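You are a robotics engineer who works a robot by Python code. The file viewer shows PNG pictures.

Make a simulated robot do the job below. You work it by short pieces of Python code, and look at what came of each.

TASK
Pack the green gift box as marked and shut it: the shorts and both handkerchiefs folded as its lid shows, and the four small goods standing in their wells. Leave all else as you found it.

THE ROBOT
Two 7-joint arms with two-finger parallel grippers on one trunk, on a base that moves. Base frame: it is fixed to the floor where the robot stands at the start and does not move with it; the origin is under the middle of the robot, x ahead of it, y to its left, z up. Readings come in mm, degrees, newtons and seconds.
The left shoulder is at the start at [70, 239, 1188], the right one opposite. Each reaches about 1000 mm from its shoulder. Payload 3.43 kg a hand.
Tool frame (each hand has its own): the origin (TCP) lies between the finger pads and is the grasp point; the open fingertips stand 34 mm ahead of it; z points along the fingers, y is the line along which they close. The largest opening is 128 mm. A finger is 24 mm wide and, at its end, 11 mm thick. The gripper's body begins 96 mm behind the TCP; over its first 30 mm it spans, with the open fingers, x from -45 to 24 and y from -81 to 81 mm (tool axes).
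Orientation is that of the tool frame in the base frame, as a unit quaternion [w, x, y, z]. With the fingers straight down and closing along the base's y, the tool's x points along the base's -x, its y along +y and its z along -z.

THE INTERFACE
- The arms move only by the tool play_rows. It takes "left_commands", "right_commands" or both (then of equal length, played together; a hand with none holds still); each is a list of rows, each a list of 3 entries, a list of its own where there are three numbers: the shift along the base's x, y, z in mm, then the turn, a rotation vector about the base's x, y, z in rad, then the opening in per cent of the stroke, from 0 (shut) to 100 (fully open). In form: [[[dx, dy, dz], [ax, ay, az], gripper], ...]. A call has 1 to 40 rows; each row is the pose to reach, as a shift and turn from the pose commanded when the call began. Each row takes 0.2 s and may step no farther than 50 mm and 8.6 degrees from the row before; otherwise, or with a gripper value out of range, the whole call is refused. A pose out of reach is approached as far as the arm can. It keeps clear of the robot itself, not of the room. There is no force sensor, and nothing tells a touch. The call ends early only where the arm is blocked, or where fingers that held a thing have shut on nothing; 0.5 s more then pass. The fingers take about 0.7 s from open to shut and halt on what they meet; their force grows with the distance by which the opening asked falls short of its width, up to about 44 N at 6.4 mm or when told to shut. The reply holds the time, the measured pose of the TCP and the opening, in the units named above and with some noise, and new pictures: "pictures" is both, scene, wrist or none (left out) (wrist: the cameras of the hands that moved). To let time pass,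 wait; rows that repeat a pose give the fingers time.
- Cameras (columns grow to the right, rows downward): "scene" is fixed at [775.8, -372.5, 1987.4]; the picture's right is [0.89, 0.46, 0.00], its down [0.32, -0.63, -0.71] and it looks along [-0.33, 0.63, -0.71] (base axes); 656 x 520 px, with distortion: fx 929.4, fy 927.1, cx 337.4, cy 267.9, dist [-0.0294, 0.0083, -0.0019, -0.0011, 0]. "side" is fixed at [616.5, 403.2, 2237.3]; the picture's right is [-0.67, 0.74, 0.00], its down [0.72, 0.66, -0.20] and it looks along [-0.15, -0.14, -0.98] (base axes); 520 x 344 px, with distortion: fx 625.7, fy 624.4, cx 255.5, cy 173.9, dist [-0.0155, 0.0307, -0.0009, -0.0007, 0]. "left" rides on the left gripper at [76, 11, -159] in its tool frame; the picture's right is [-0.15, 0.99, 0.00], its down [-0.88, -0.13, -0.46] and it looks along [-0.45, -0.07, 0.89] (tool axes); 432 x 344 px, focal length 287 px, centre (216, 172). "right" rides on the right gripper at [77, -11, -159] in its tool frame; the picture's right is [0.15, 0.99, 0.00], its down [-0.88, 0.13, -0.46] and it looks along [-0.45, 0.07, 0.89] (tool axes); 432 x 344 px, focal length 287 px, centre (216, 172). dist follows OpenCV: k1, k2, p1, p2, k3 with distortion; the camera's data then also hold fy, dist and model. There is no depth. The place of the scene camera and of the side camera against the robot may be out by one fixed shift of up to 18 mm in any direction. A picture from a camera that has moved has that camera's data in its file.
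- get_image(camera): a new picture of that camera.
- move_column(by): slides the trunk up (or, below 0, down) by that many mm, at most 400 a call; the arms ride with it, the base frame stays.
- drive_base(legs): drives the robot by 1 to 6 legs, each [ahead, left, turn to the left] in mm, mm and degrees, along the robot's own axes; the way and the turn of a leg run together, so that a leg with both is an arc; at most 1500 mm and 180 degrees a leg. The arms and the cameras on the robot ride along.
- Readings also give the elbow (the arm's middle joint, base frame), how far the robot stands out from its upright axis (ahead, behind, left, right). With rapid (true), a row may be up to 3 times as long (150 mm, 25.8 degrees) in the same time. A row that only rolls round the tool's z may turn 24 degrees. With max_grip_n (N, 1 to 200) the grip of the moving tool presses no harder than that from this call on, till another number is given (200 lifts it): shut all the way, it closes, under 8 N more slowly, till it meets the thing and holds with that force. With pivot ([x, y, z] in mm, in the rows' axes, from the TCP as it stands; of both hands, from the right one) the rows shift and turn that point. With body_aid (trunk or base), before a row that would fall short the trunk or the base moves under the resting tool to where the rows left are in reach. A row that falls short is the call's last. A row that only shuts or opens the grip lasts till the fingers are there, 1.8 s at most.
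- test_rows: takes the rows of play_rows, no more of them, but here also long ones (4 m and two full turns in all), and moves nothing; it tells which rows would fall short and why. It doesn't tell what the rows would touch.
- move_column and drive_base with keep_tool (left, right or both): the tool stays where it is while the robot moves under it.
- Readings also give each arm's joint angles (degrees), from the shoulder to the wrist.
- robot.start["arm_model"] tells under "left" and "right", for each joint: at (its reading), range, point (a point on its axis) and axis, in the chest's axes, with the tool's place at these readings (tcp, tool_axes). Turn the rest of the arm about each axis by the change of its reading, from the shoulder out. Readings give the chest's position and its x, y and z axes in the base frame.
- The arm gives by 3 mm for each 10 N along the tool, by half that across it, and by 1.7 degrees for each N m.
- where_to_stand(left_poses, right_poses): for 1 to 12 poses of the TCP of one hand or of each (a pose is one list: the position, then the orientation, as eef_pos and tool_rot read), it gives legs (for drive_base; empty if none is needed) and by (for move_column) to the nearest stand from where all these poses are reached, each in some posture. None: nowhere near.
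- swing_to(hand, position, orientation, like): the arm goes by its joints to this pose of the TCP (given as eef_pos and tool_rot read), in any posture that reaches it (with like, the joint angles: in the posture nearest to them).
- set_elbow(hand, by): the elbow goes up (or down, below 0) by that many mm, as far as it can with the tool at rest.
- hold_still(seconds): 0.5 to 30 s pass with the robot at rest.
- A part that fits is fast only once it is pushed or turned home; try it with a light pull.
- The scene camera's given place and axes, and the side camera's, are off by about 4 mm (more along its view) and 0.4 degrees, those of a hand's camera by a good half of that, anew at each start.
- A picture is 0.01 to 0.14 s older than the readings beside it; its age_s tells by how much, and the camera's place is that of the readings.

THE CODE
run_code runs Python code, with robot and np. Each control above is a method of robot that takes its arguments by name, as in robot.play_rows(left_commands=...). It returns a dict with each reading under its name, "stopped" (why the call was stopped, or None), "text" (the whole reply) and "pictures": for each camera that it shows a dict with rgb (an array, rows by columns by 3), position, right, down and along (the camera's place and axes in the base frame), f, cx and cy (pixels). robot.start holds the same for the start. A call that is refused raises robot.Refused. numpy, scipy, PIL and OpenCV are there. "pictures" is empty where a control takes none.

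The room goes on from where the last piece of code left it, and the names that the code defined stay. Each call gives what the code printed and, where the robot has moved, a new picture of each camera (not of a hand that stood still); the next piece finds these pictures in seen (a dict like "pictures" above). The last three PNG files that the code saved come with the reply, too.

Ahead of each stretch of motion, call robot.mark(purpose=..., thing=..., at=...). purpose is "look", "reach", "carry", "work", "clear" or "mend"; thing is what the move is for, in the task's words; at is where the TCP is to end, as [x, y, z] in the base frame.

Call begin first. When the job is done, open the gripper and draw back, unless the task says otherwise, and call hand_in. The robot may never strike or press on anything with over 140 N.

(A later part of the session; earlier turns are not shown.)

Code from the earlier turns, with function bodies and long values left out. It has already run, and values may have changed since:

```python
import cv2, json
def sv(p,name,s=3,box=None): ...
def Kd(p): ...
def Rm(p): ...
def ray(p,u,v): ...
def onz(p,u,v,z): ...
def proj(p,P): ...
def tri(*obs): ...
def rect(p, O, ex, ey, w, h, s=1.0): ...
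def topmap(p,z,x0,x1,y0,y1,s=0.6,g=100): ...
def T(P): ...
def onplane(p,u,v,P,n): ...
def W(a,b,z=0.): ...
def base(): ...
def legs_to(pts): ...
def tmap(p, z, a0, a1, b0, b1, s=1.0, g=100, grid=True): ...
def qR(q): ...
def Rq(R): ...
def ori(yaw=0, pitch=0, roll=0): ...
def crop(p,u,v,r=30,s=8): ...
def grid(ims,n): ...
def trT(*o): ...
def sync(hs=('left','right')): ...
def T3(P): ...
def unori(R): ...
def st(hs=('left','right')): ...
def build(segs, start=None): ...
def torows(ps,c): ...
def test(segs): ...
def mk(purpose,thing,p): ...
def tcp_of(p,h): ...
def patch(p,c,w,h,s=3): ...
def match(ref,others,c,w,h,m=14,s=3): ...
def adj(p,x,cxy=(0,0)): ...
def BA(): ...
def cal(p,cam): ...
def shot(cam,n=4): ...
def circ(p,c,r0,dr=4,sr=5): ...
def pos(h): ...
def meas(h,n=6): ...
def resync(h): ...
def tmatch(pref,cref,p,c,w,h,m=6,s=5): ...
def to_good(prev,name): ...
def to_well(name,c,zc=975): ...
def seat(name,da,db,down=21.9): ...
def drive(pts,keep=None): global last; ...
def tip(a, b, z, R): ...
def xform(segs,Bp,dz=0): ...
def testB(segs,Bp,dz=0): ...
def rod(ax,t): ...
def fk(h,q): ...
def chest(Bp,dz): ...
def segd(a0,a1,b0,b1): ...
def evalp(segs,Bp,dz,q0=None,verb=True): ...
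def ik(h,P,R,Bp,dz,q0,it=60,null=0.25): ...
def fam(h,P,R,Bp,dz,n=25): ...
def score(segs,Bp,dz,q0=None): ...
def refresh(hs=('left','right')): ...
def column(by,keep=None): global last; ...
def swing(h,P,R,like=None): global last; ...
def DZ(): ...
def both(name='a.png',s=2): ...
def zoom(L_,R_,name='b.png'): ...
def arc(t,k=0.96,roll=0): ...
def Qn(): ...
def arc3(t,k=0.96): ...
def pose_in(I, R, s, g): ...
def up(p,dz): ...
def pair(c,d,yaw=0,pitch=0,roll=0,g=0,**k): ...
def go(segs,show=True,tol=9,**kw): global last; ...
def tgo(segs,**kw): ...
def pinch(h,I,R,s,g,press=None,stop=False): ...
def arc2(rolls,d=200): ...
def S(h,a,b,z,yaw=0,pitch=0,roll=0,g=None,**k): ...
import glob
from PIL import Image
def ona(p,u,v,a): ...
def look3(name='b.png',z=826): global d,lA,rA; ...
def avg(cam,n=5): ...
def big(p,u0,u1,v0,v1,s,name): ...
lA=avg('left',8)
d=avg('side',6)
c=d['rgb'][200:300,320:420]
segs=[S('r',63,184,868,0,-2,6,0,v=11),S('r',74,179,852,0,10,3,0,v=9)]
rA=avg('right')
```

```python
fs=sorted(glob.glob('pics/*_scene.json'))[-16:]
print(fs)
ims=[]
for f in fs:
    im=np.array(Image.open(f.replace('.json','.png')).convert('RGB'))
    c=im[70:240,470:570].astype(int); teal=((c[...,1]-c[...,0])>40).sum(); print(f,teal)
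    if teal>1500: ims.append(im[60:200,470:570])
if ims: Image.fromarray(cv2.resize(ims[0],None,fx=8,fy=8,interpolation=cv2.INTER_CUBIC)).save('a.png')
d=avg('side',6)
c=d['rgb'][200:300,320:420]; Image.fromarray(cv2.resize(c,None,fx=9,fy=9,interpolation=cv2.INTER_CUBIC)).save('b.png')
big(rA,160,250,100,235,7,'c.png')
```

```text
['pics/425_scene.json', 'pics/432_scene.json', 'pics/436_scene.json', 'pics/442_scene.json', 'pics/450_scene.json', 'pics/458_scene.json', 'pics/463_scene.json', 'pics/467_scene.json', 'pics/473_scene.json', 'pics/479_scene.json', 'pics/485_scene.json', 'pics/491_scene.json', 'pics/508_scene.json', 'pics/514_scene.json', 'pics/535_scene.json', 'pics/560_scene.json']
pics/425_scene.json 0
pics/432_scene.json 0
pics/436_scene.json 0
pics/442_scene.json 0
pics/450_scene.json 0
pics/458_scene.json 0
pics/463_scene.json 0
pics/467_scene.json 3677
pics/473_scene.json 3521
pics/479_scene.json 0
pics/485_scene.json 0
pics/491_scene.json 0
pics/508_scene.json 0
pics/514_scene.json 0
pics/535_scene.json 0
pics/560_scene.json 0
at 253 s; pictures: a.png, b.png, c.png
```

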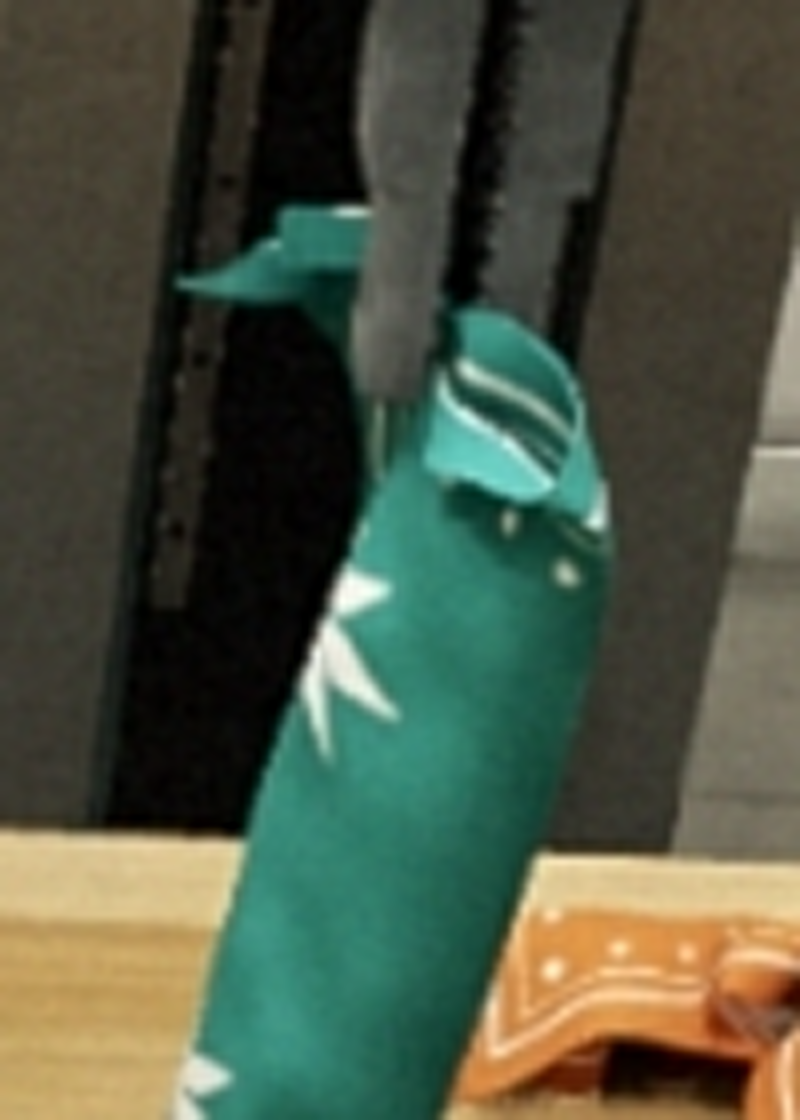

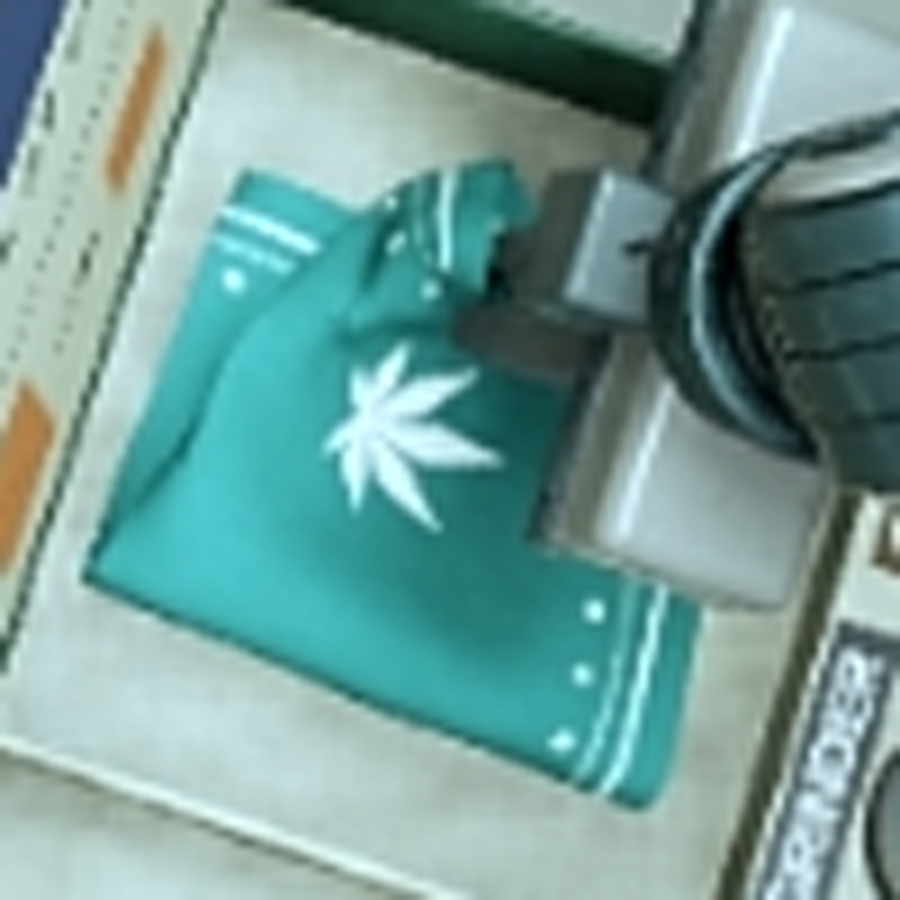

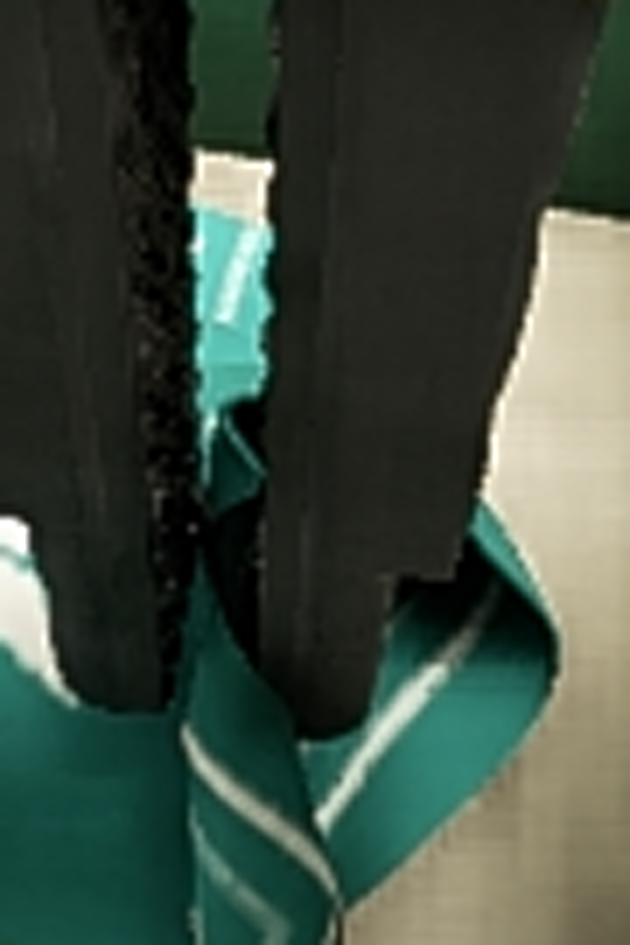

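```python
mk('work','teal handkerchief',[84,175,878])
Rr=ori(0,3,0)
go([S('r',84,175,844,0,3,0,0,v=7)])
mk('clear','teal handkerchief',[90,175,960])
pr=pose_in([88,175,844],Rr,+1,28)
go([dict(r=pr,n=3),dict(r=up(pr,25),v=12),S('r',85,190,930,0,12,0,50,v=24)])
look3(z=835)
rA=avg('right'); big(rA,140,340,20,220,5,'c.png')
```

```text
right pos [ 83.8 176.3 877.6] ori [-0.1  3.1 -0. ] gap 7.6 err [-0.2 -0.5 -0.4] 0.2 q [79.6, 36.4, -93.2, 64.5, -95.3, 75.0, -150.9] elb [ -46.  498. 1188.]
t 253.7 stopped None chest z 1255.5
right pos [ 84.7 197.  962.4] ori [-0.2 11.9 -0.1] gap 49.7 err [-0.3 -0.1 -0.9] 0.2 q [85.8, 45.2, -92.7, 83.6, -100.0, 74.6, -139.9] elb [ -98.  532. 1233.]
t 256.1 stopped None chest z 1257.7
at 256 s; pictures: scene, right, side, a.png, b.png, c.png
```

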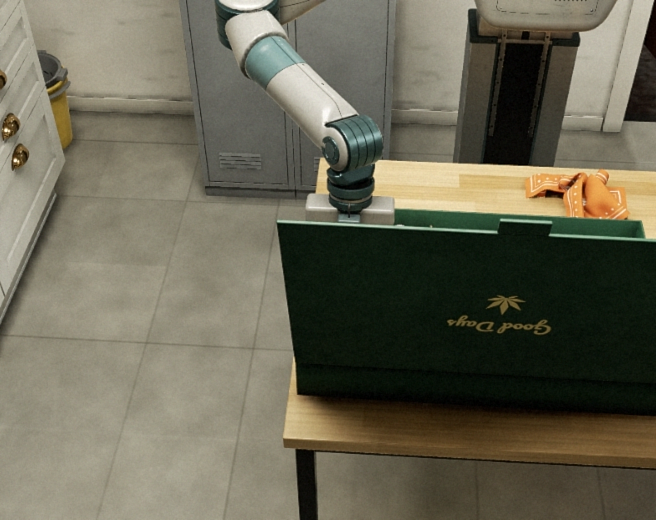

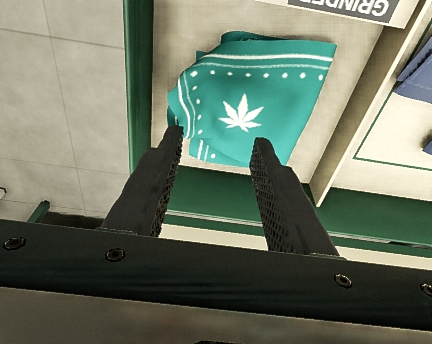

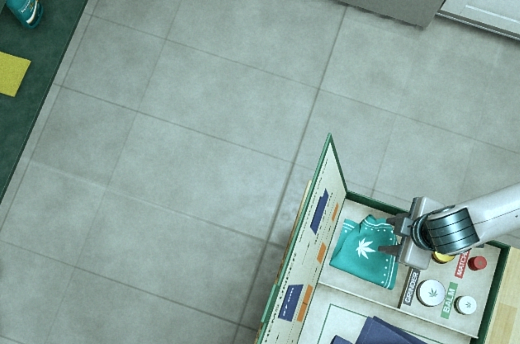

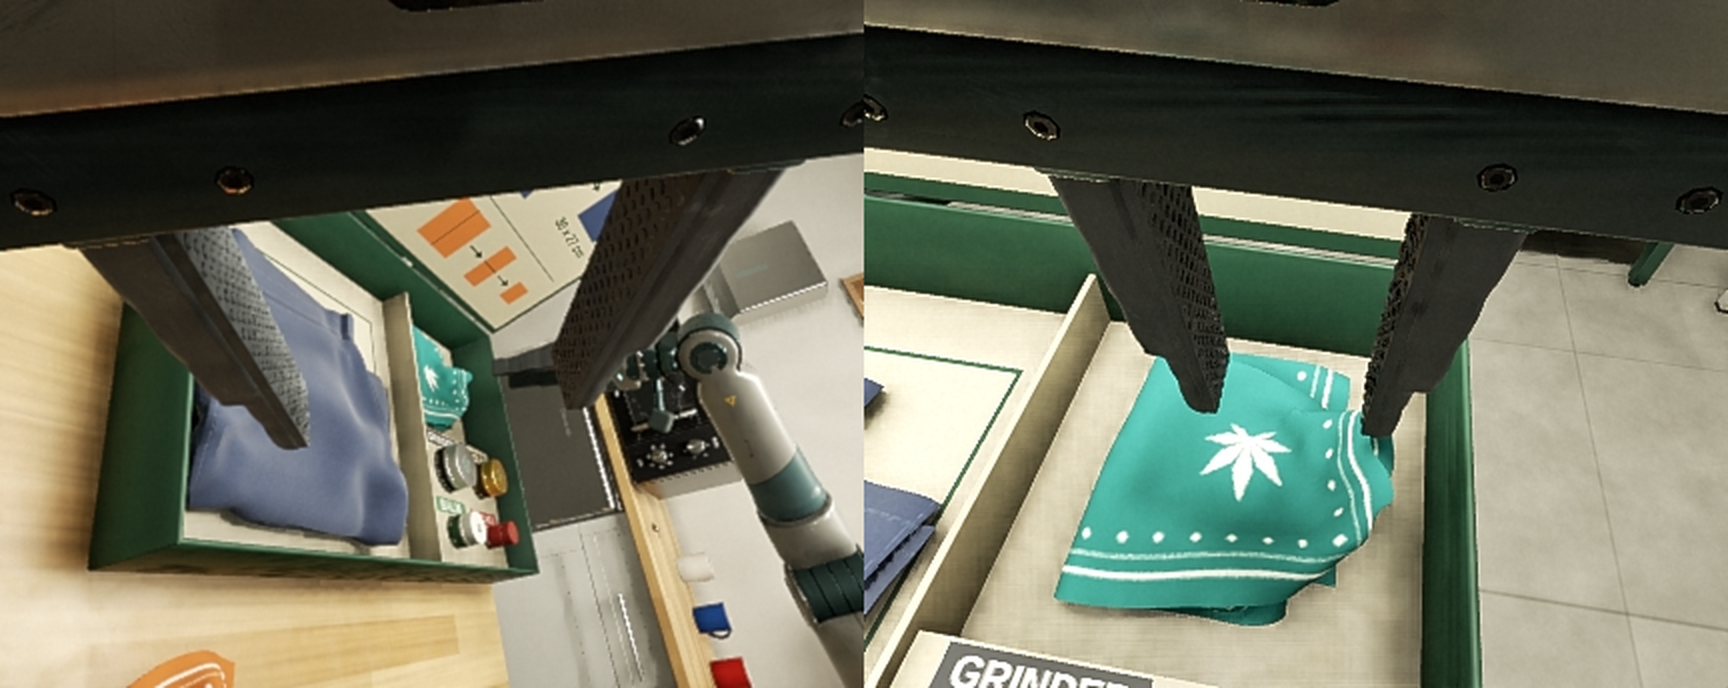

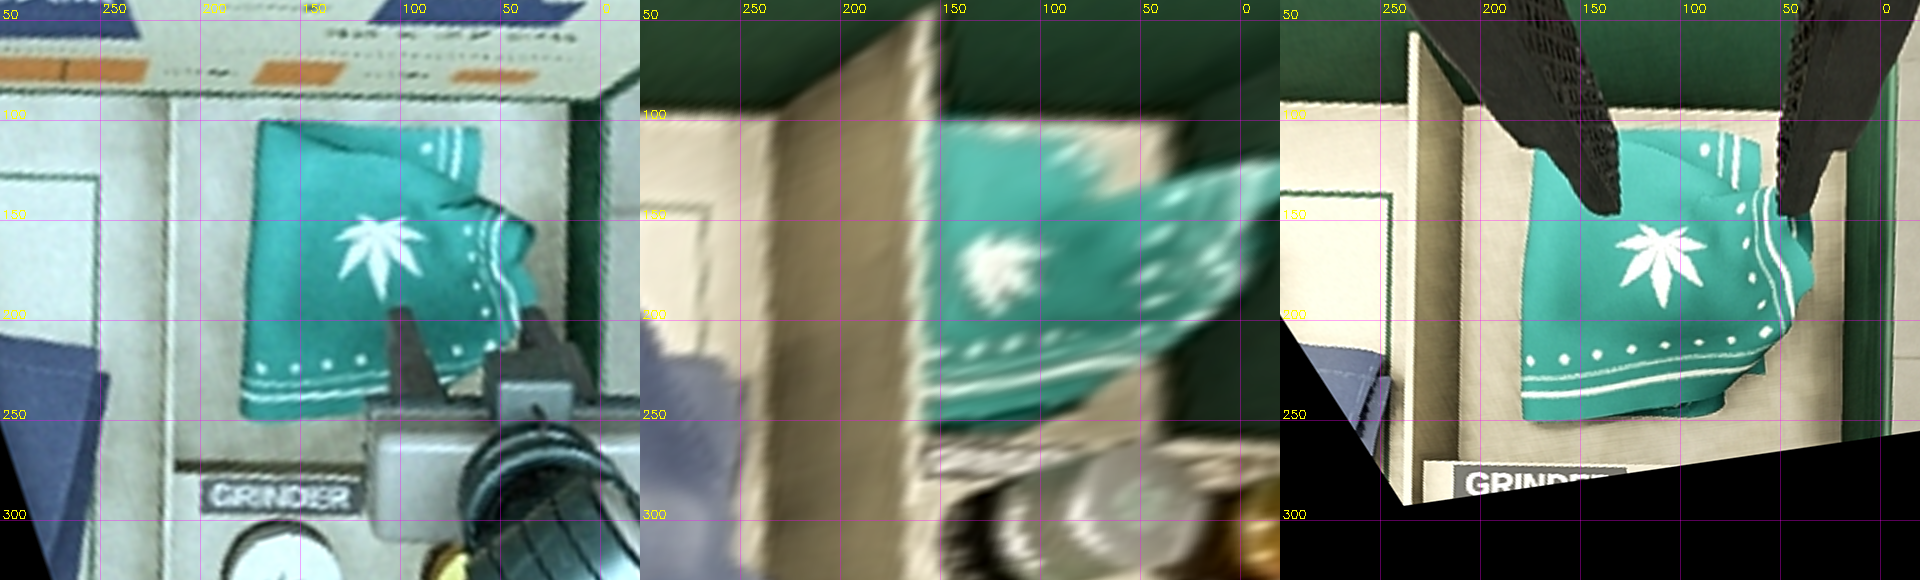

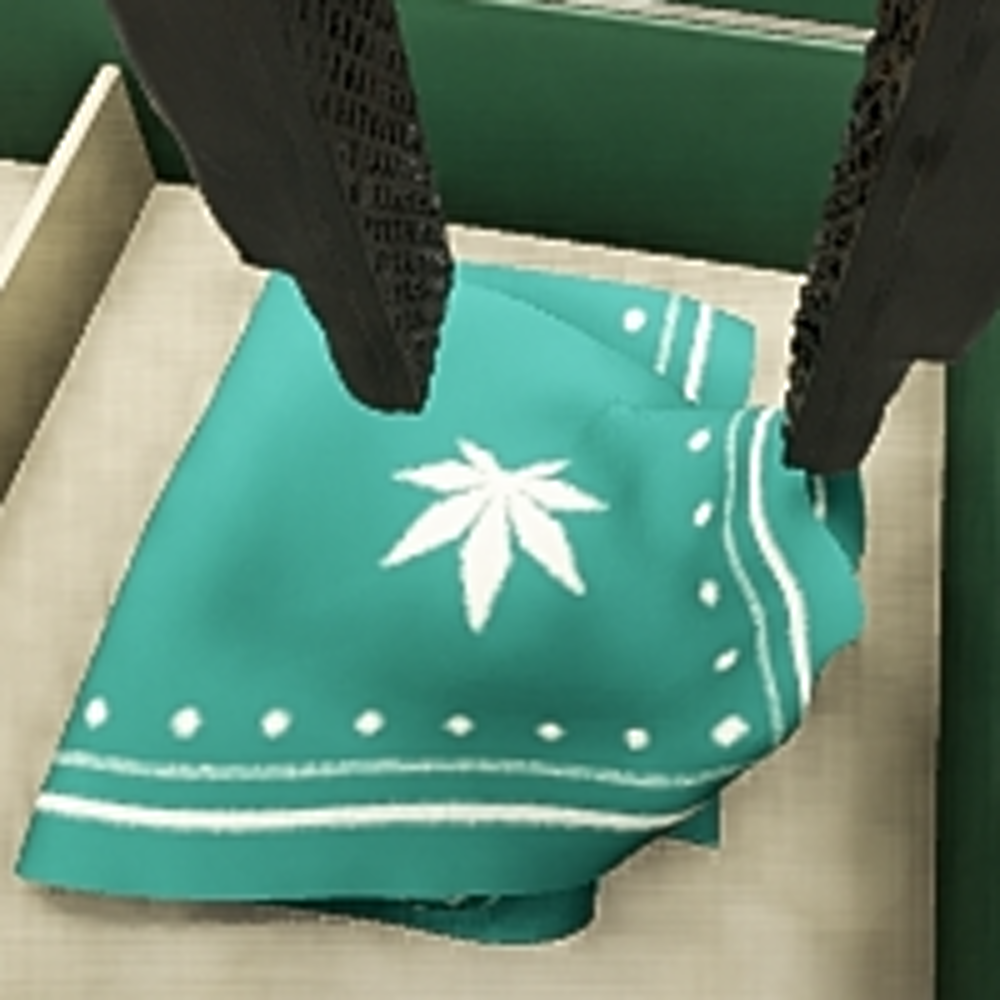

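```python
import time
pathT=[S('r',170,178,830,0,0,0),S('r',150,178,1060,0,0,0),S('r',100,535,1060,0,0,0),S('r',100,535,950,0,0,15),S('r',230,535,835,0,0,30),S('r',110,535,822,0,0,0),S('r',230,535,950,0,0,0),S('r',340,535,835,0,0,30),S('r',230,535,822,0,0,0),S('r',230,535,1060,0,0,0)]
evalp(pathT,base(),DZ(),Qn()); test(pathT)
for dz in (120,170): print(dz,score(pathT,base(),dz,Qn()))
sv(tmap(rA,836,10,230,80,280,5.0,50),'a.png',1)
```

```text
    r e0 m26(j7) elb[13, 466, 1182]
    r e0 m24(j6) elb[-11, 475, 1319]
    r e0 m4(j4) elb[-205, 679, 1305]
    r e0 m2(j4) elb[-157, 593, 1275]
    r e0 m18(j4) elb[78, 438, 1220]
    r e0 m10(j4) elb[-191, 661, 1179]
    r e0 m2(j4) elb[-107, 537, 1253]
    r e0 m23(j6) elb[194, 425, 1222]
    r e0 m9(j4) elb[-102, 549, 1157]
    r e0 m3(j4) elb[-107, 551, 1348]
46 rows: every row is in reach
120 ((2, 'r4'), 999)
170 ((2, 'r4'), 999)
at 256 s; pictures: scene, side, a.png
```

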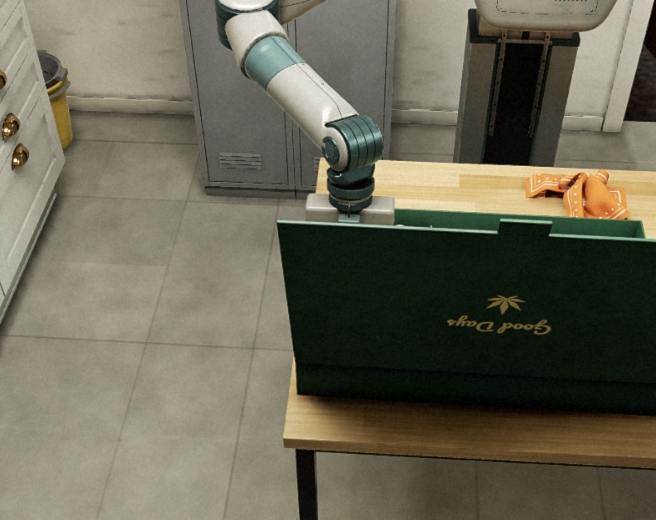

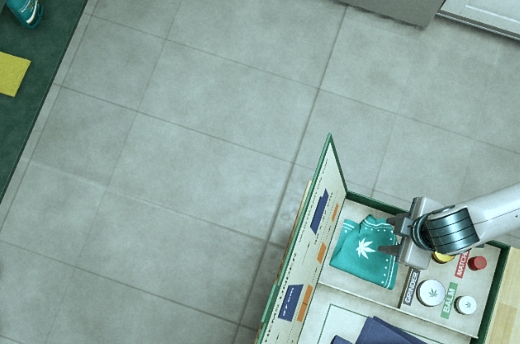

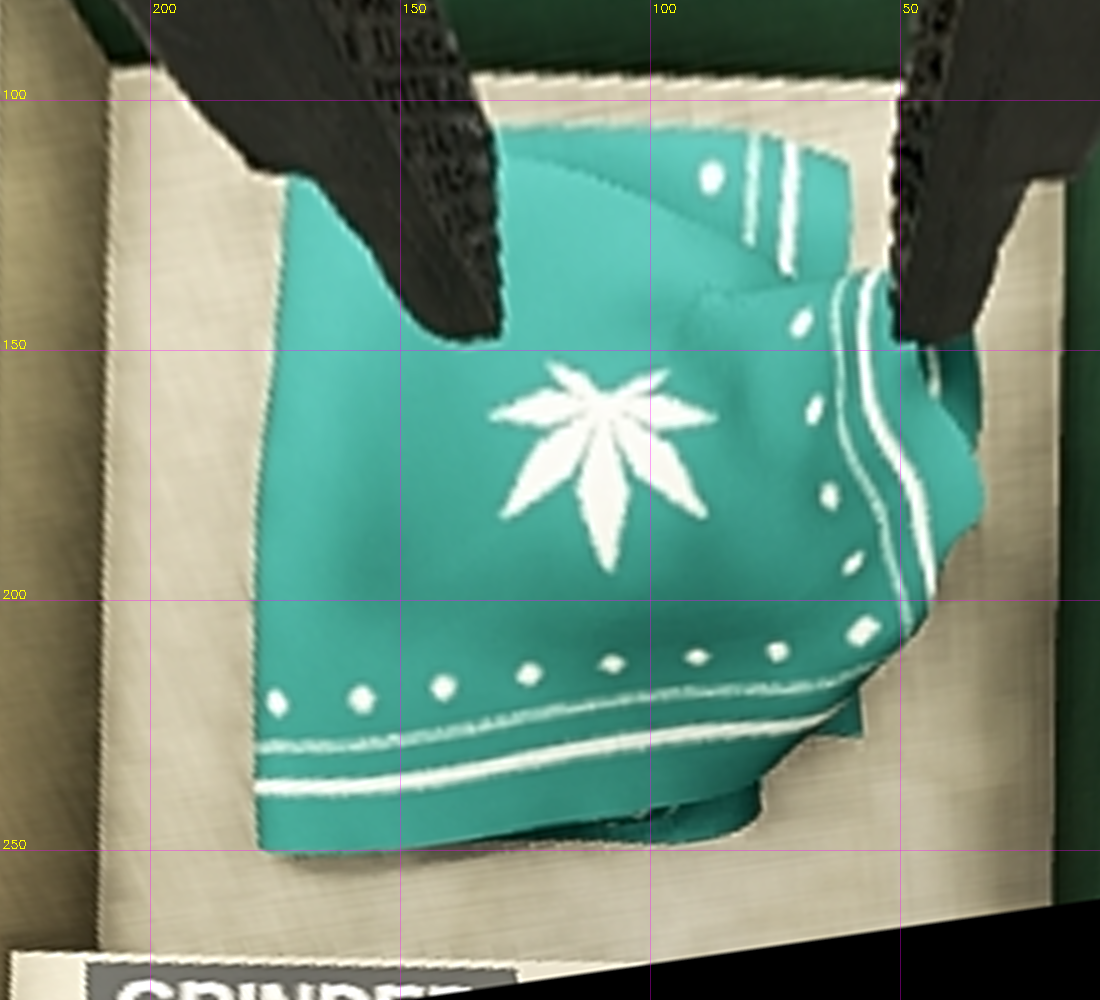

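```python
I=np.array([141,177,824.3]); Ra=ori(0,0,3)
p0=pose_in(I,Ra,-1,46)
mk('mend','teal handkerchief',p0[0])
go([dict(r=up(p0,45),v=28),dict(r=up(p0,10),v=14),dict(r=p0,v=5)])
r0=shot('right',1)
go([dict(r=pose_in(I,ori(0,0,4),-1,22),n=3)])
r1=shot('right',1)
sv(np.hstack([p['rgb'][20:240,100:330][::-1,::-1] for p in (r0,r1)]),'a.png',3.5)
```

```text
right pos [165.6 176.6 859.5] ori [0.2 0.2 2.8] gap 46.5 err [-0.2 -0.4  2.5] 0.4 q [78.9, 27.1, -95.0, 61.3, -96.5, 77.7, -144.6] elb [  16.  468. 1179.]
t 258.2 stopped None chest z 1257.8
right pos [156.4 176.2 859.3] ori [0.3 0.1 3.8] gap 19.8 err [ 2.1 -0.8  1.9] 0.4 q [79.0, 27.5, -95.4, 61.1, -96.9, 78.0, -145.1] elb [  13.  468. 1180.]
t 259.1 stopped None chest z 1257.7
at 259 s; pictures: scene, right, side, a.png
```

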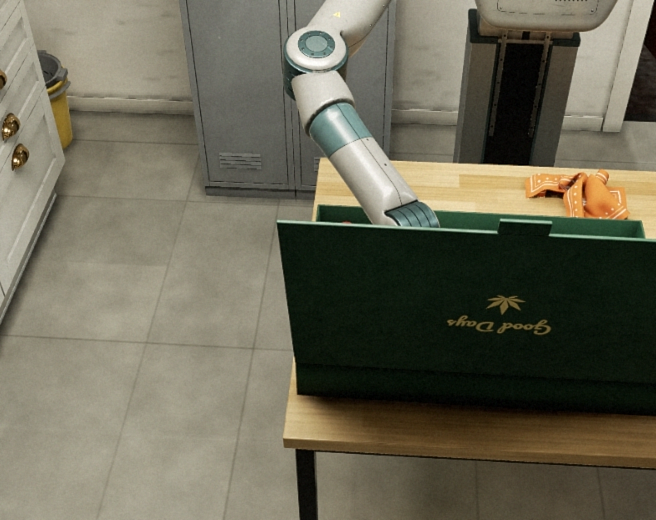

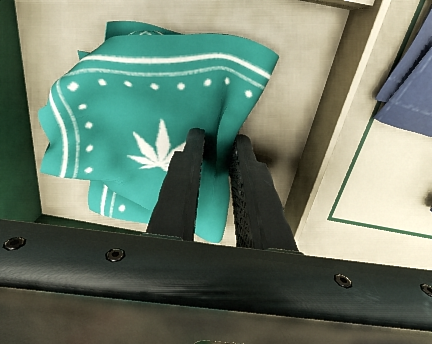

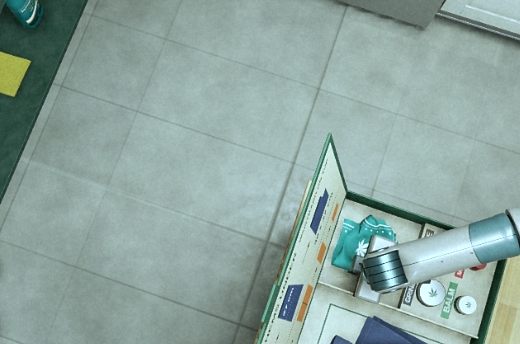

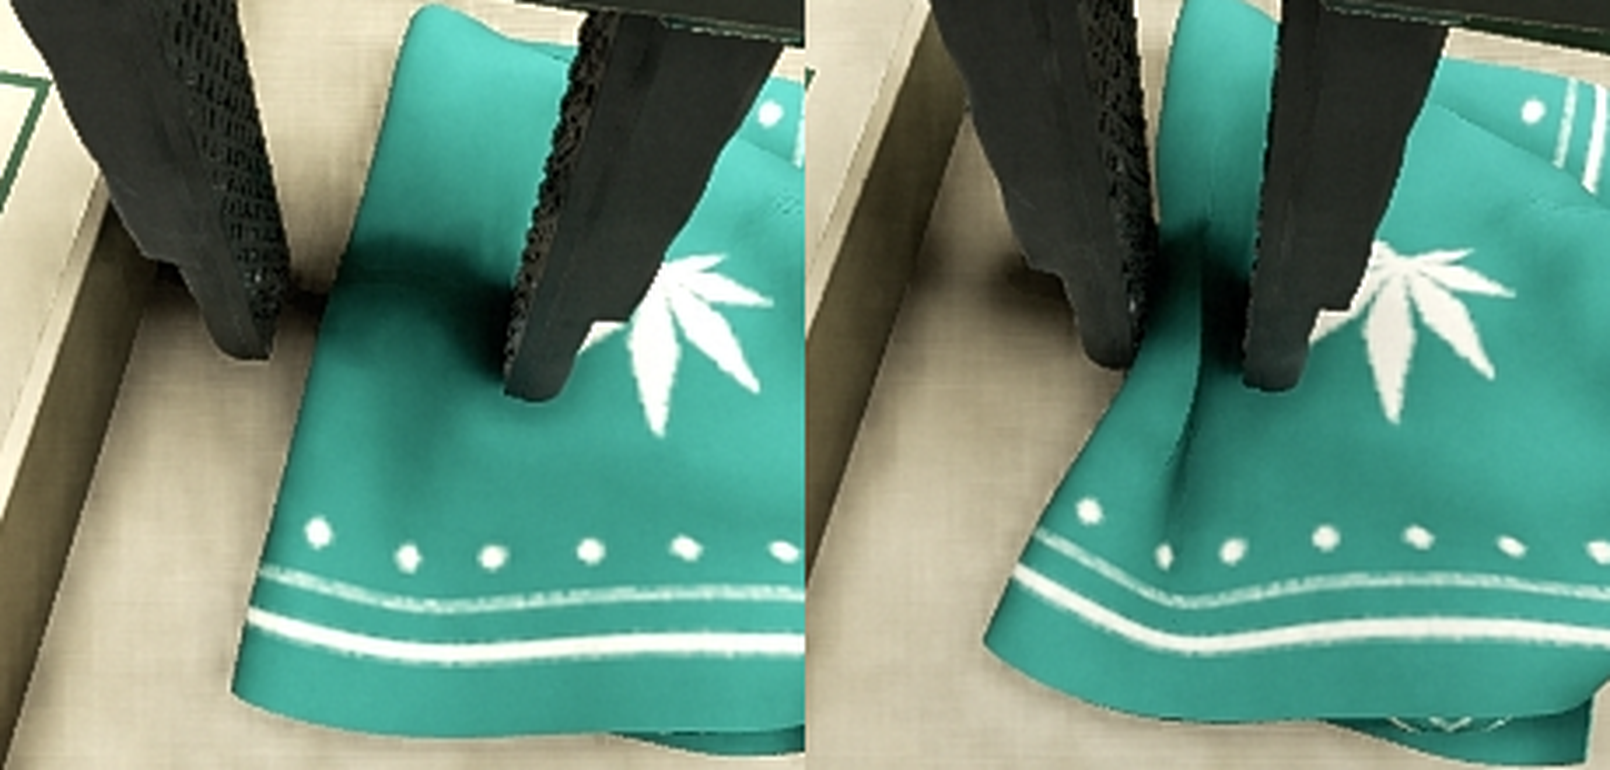

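```python
R4=ori(0,0,4); p_=pose_in(I,R4,-1,6)
go([dict(r=pose_in(I,R4,-1,9),n=2),dict(r=(p_[0],R4,0))])
r0=shot('right',1)
mk('mend','teal handkerchief',[125,177,1010])
go([S('r',138,177,860,0,0,2,0,v=15)])
r1=shot('right',1)
go([S('r',118,177,920,0,3,0,0,v=20),S('r',112,180,985,0,8,0,0,v=22)])
look3(z=835)
sv(np.hstack([p['rgb'][10:230,100:330][::-1,::-1] for p in (r0,r1,rA)]),'c.png',2.6)
```

```text
right pos [148.2 176.1 863.1] ori [-0.1  0.1  3.8] gap 4.1 err [ 1.8 -0.9  5.1] 0.3 q [79.2, 28.1, -95.3, 60.9, -96.7, 78.2, -145.7] elb [   9.  470. 1182.]
t 260.2 stopped None chest z 1257.8
right pos [139.7 176.3 894.4] ori [ 0.1 -0.   2.1] gap 3.0 err [ 0.5 -0.7  0.4] 0.1 q [81.4, 30.4, -94.0, 63.3, -94.8, 80.2, -146.5] elb [  -7.  475. 1198.]
t 261.3 stopped None chest z 1257.6
right pos [ 112.4  183.8 1018.9] ori [ 0.2  7.9 -0.1] gap 3.0 err [ 0.4 -0.9  0.2] 0.2 q [89.9, 40.1, -90.2, 77.9, -94.9, 83.2, -142.2] elb [ -69.  508. 1257.]
t 263.3 stopped None chest z 1257.7
at 264 s; pictures: scene, right, side, a.png, b.png, c.png
```

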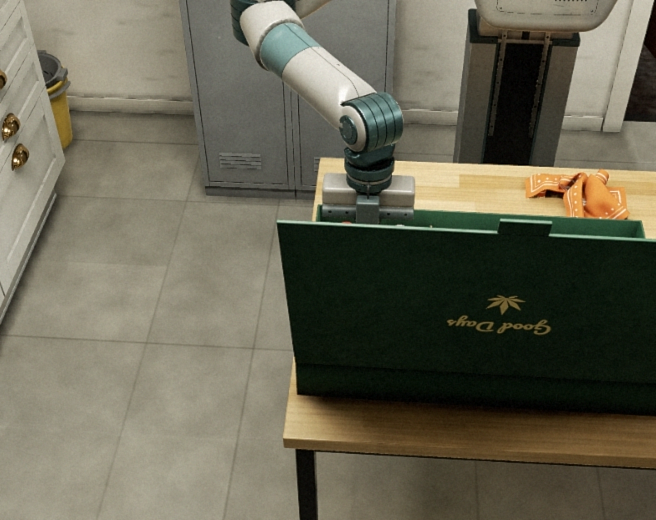

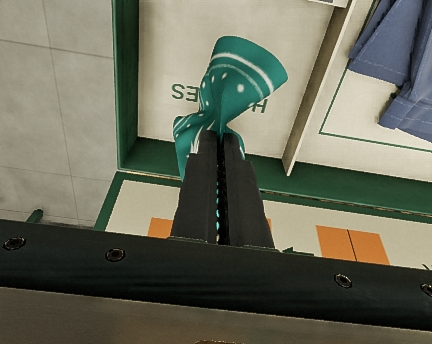

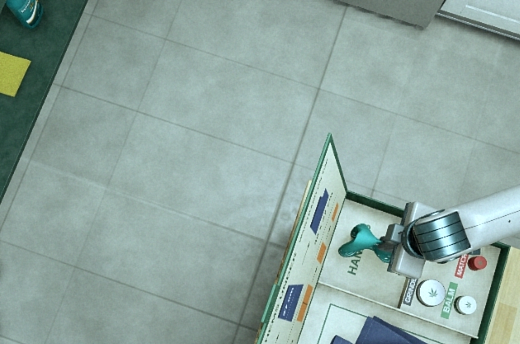

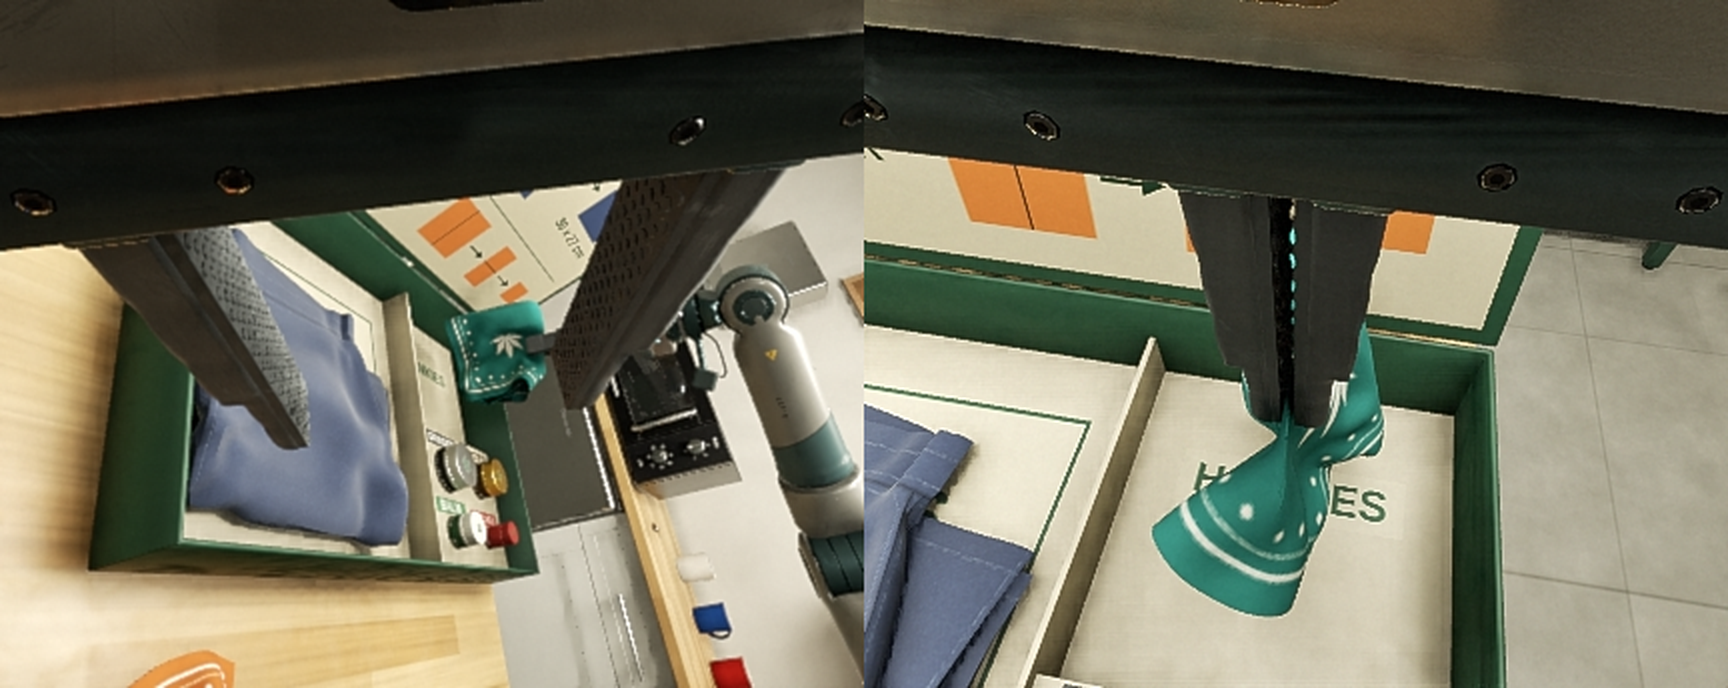

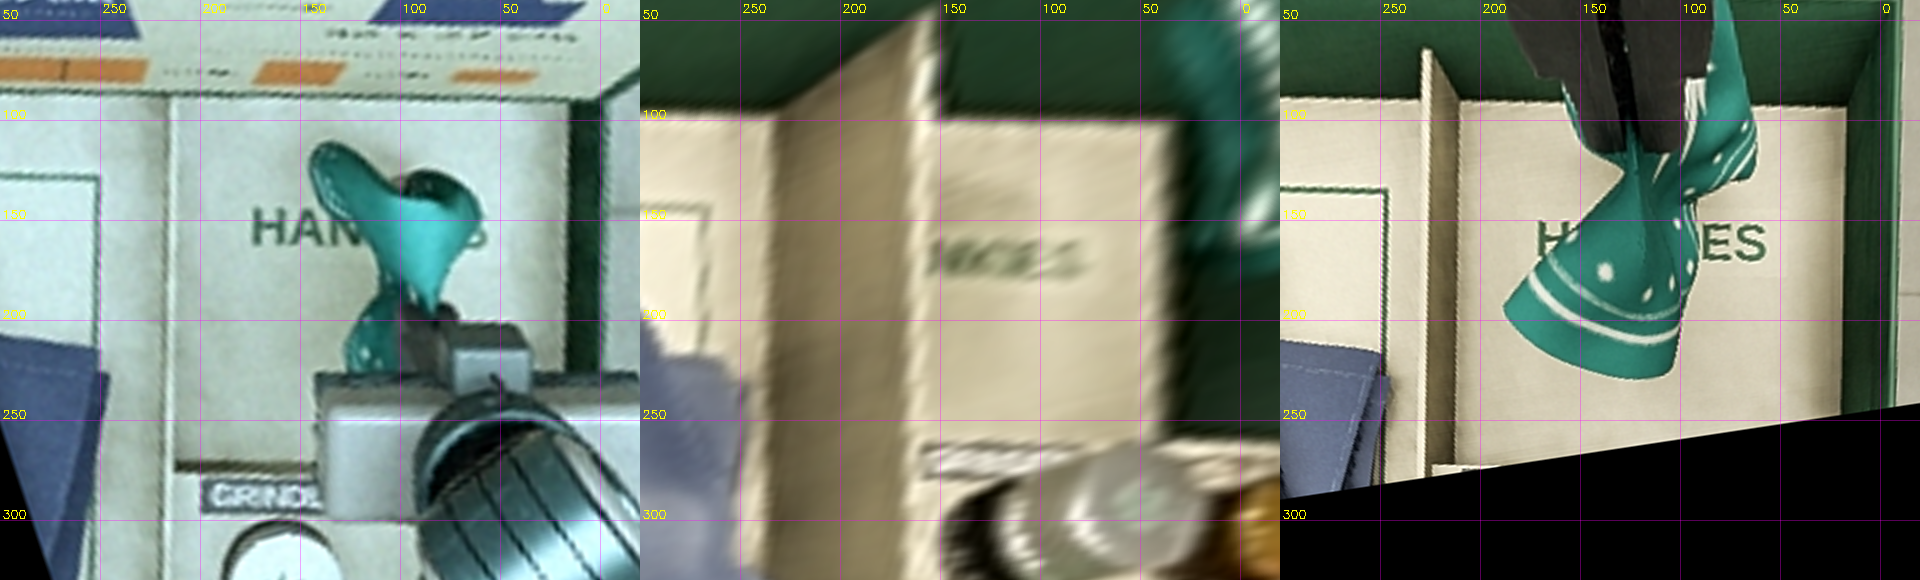

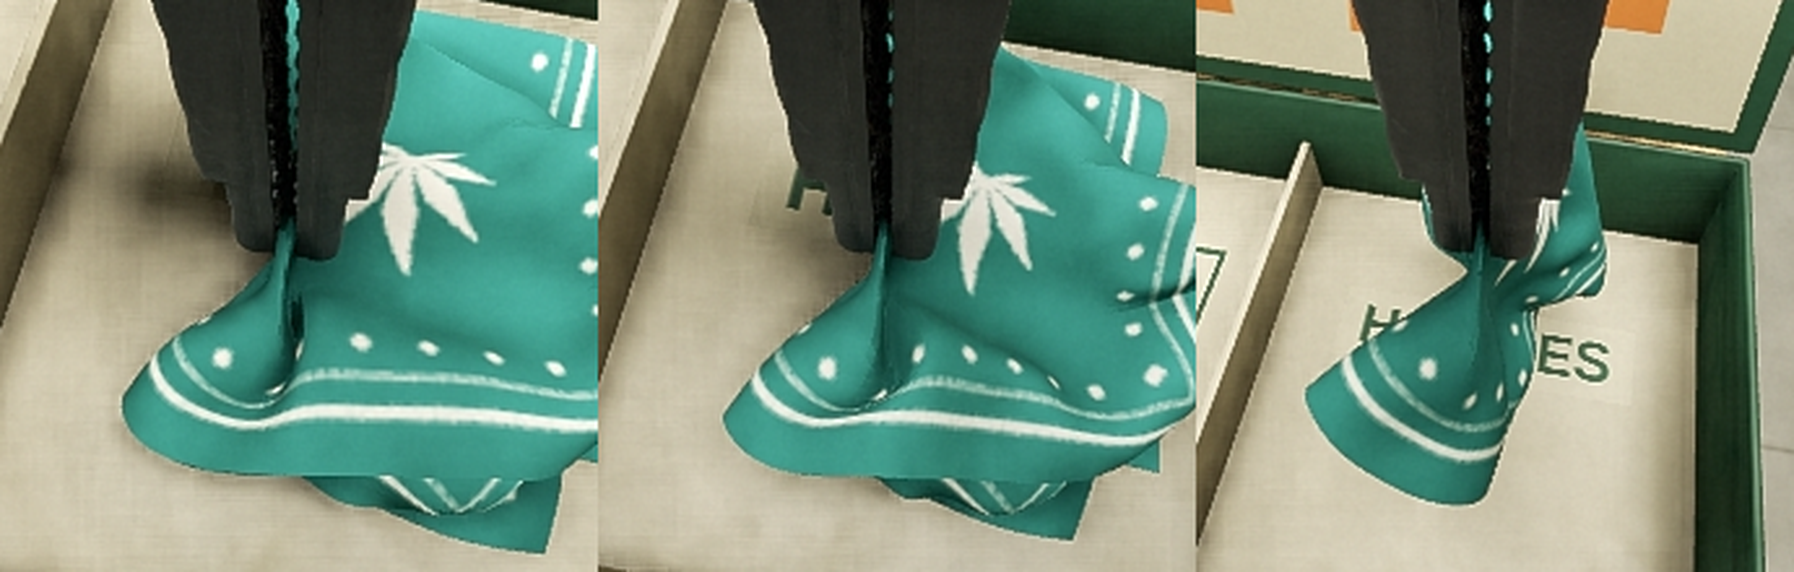

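```python
lA=avg('left',8); big(lA,140,225,130,205,13,'a.png')
rA=avg('right'); big(rA,150,310,20,200,5.5,'b.png')
for uv in [(205,185),(197,145),(170,190),(160,160),(180,143)]: print(uv,ona(lA,*uv,125).round())
```

```text
(205, 185) [125.  96. 889.]
(197, 145) [125. 225. 890.]
(170, 190) [125. 124. 994.]
(160, 160) [ 125.  219. 1001.]
(180, 143) [125. 246. 937.]
at 264 s; pictures: a.png, b.png
```

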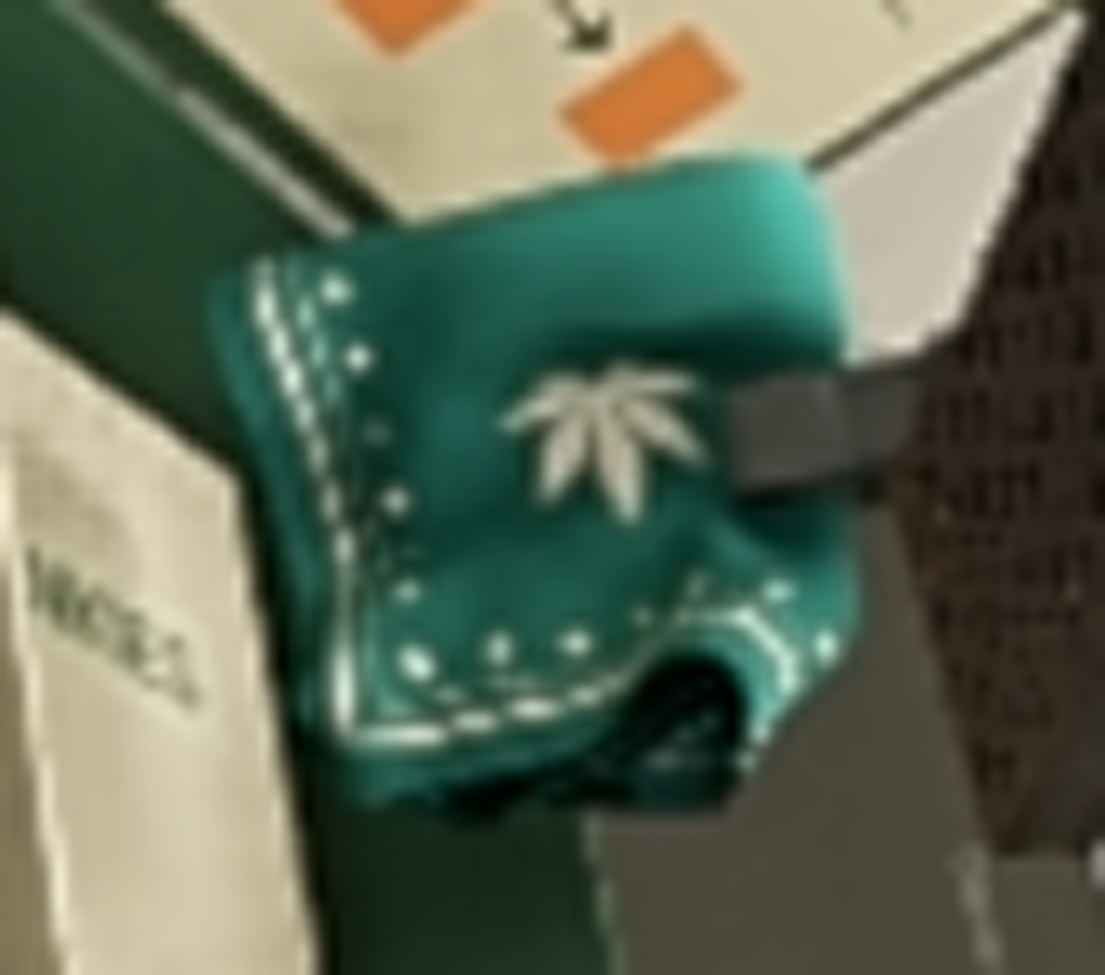

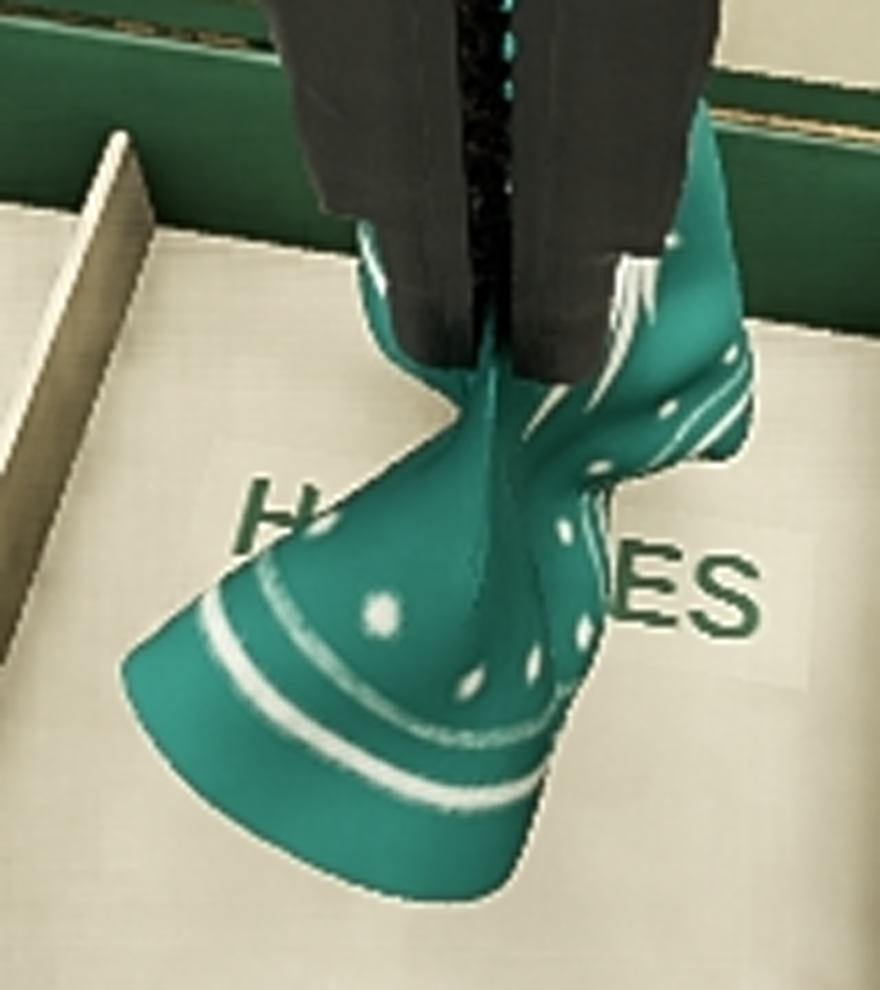

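```python
mk('mend','teal handkerchief',[145,178,925])
segs=[S('r',190,178,990,0,5,0,0,v=24),S('r',230,178,975,0,3,0,0,v=16),S('r',230,178,945,0,2,-4,0,v=13),S('r',188,178,925,0,2,-14,0,v=13),S('r',150,178,896,0,2,-22,0,v=13)]
tgo(segs)
look3(z=850)
rA=avg('right'); big(rA,150,350,10,200,5,'c.png')
```

```text
20 rows: every row is in reach
right pos [136.9 179.1 927.7] ori [ -0.1   2.4 -22.1] gap 3.0 err [-0.3 -0.   0.2] 0.4 q [76.6, 39.0, -81.6, 64.0, -79.6, 74.5, -159.3] elb [ -62.  511. 1181.]
t 269.0 stopped None chest z 1258.1
at 269 s; pictures: scene, right, side, a.png, b.png, c.png
```

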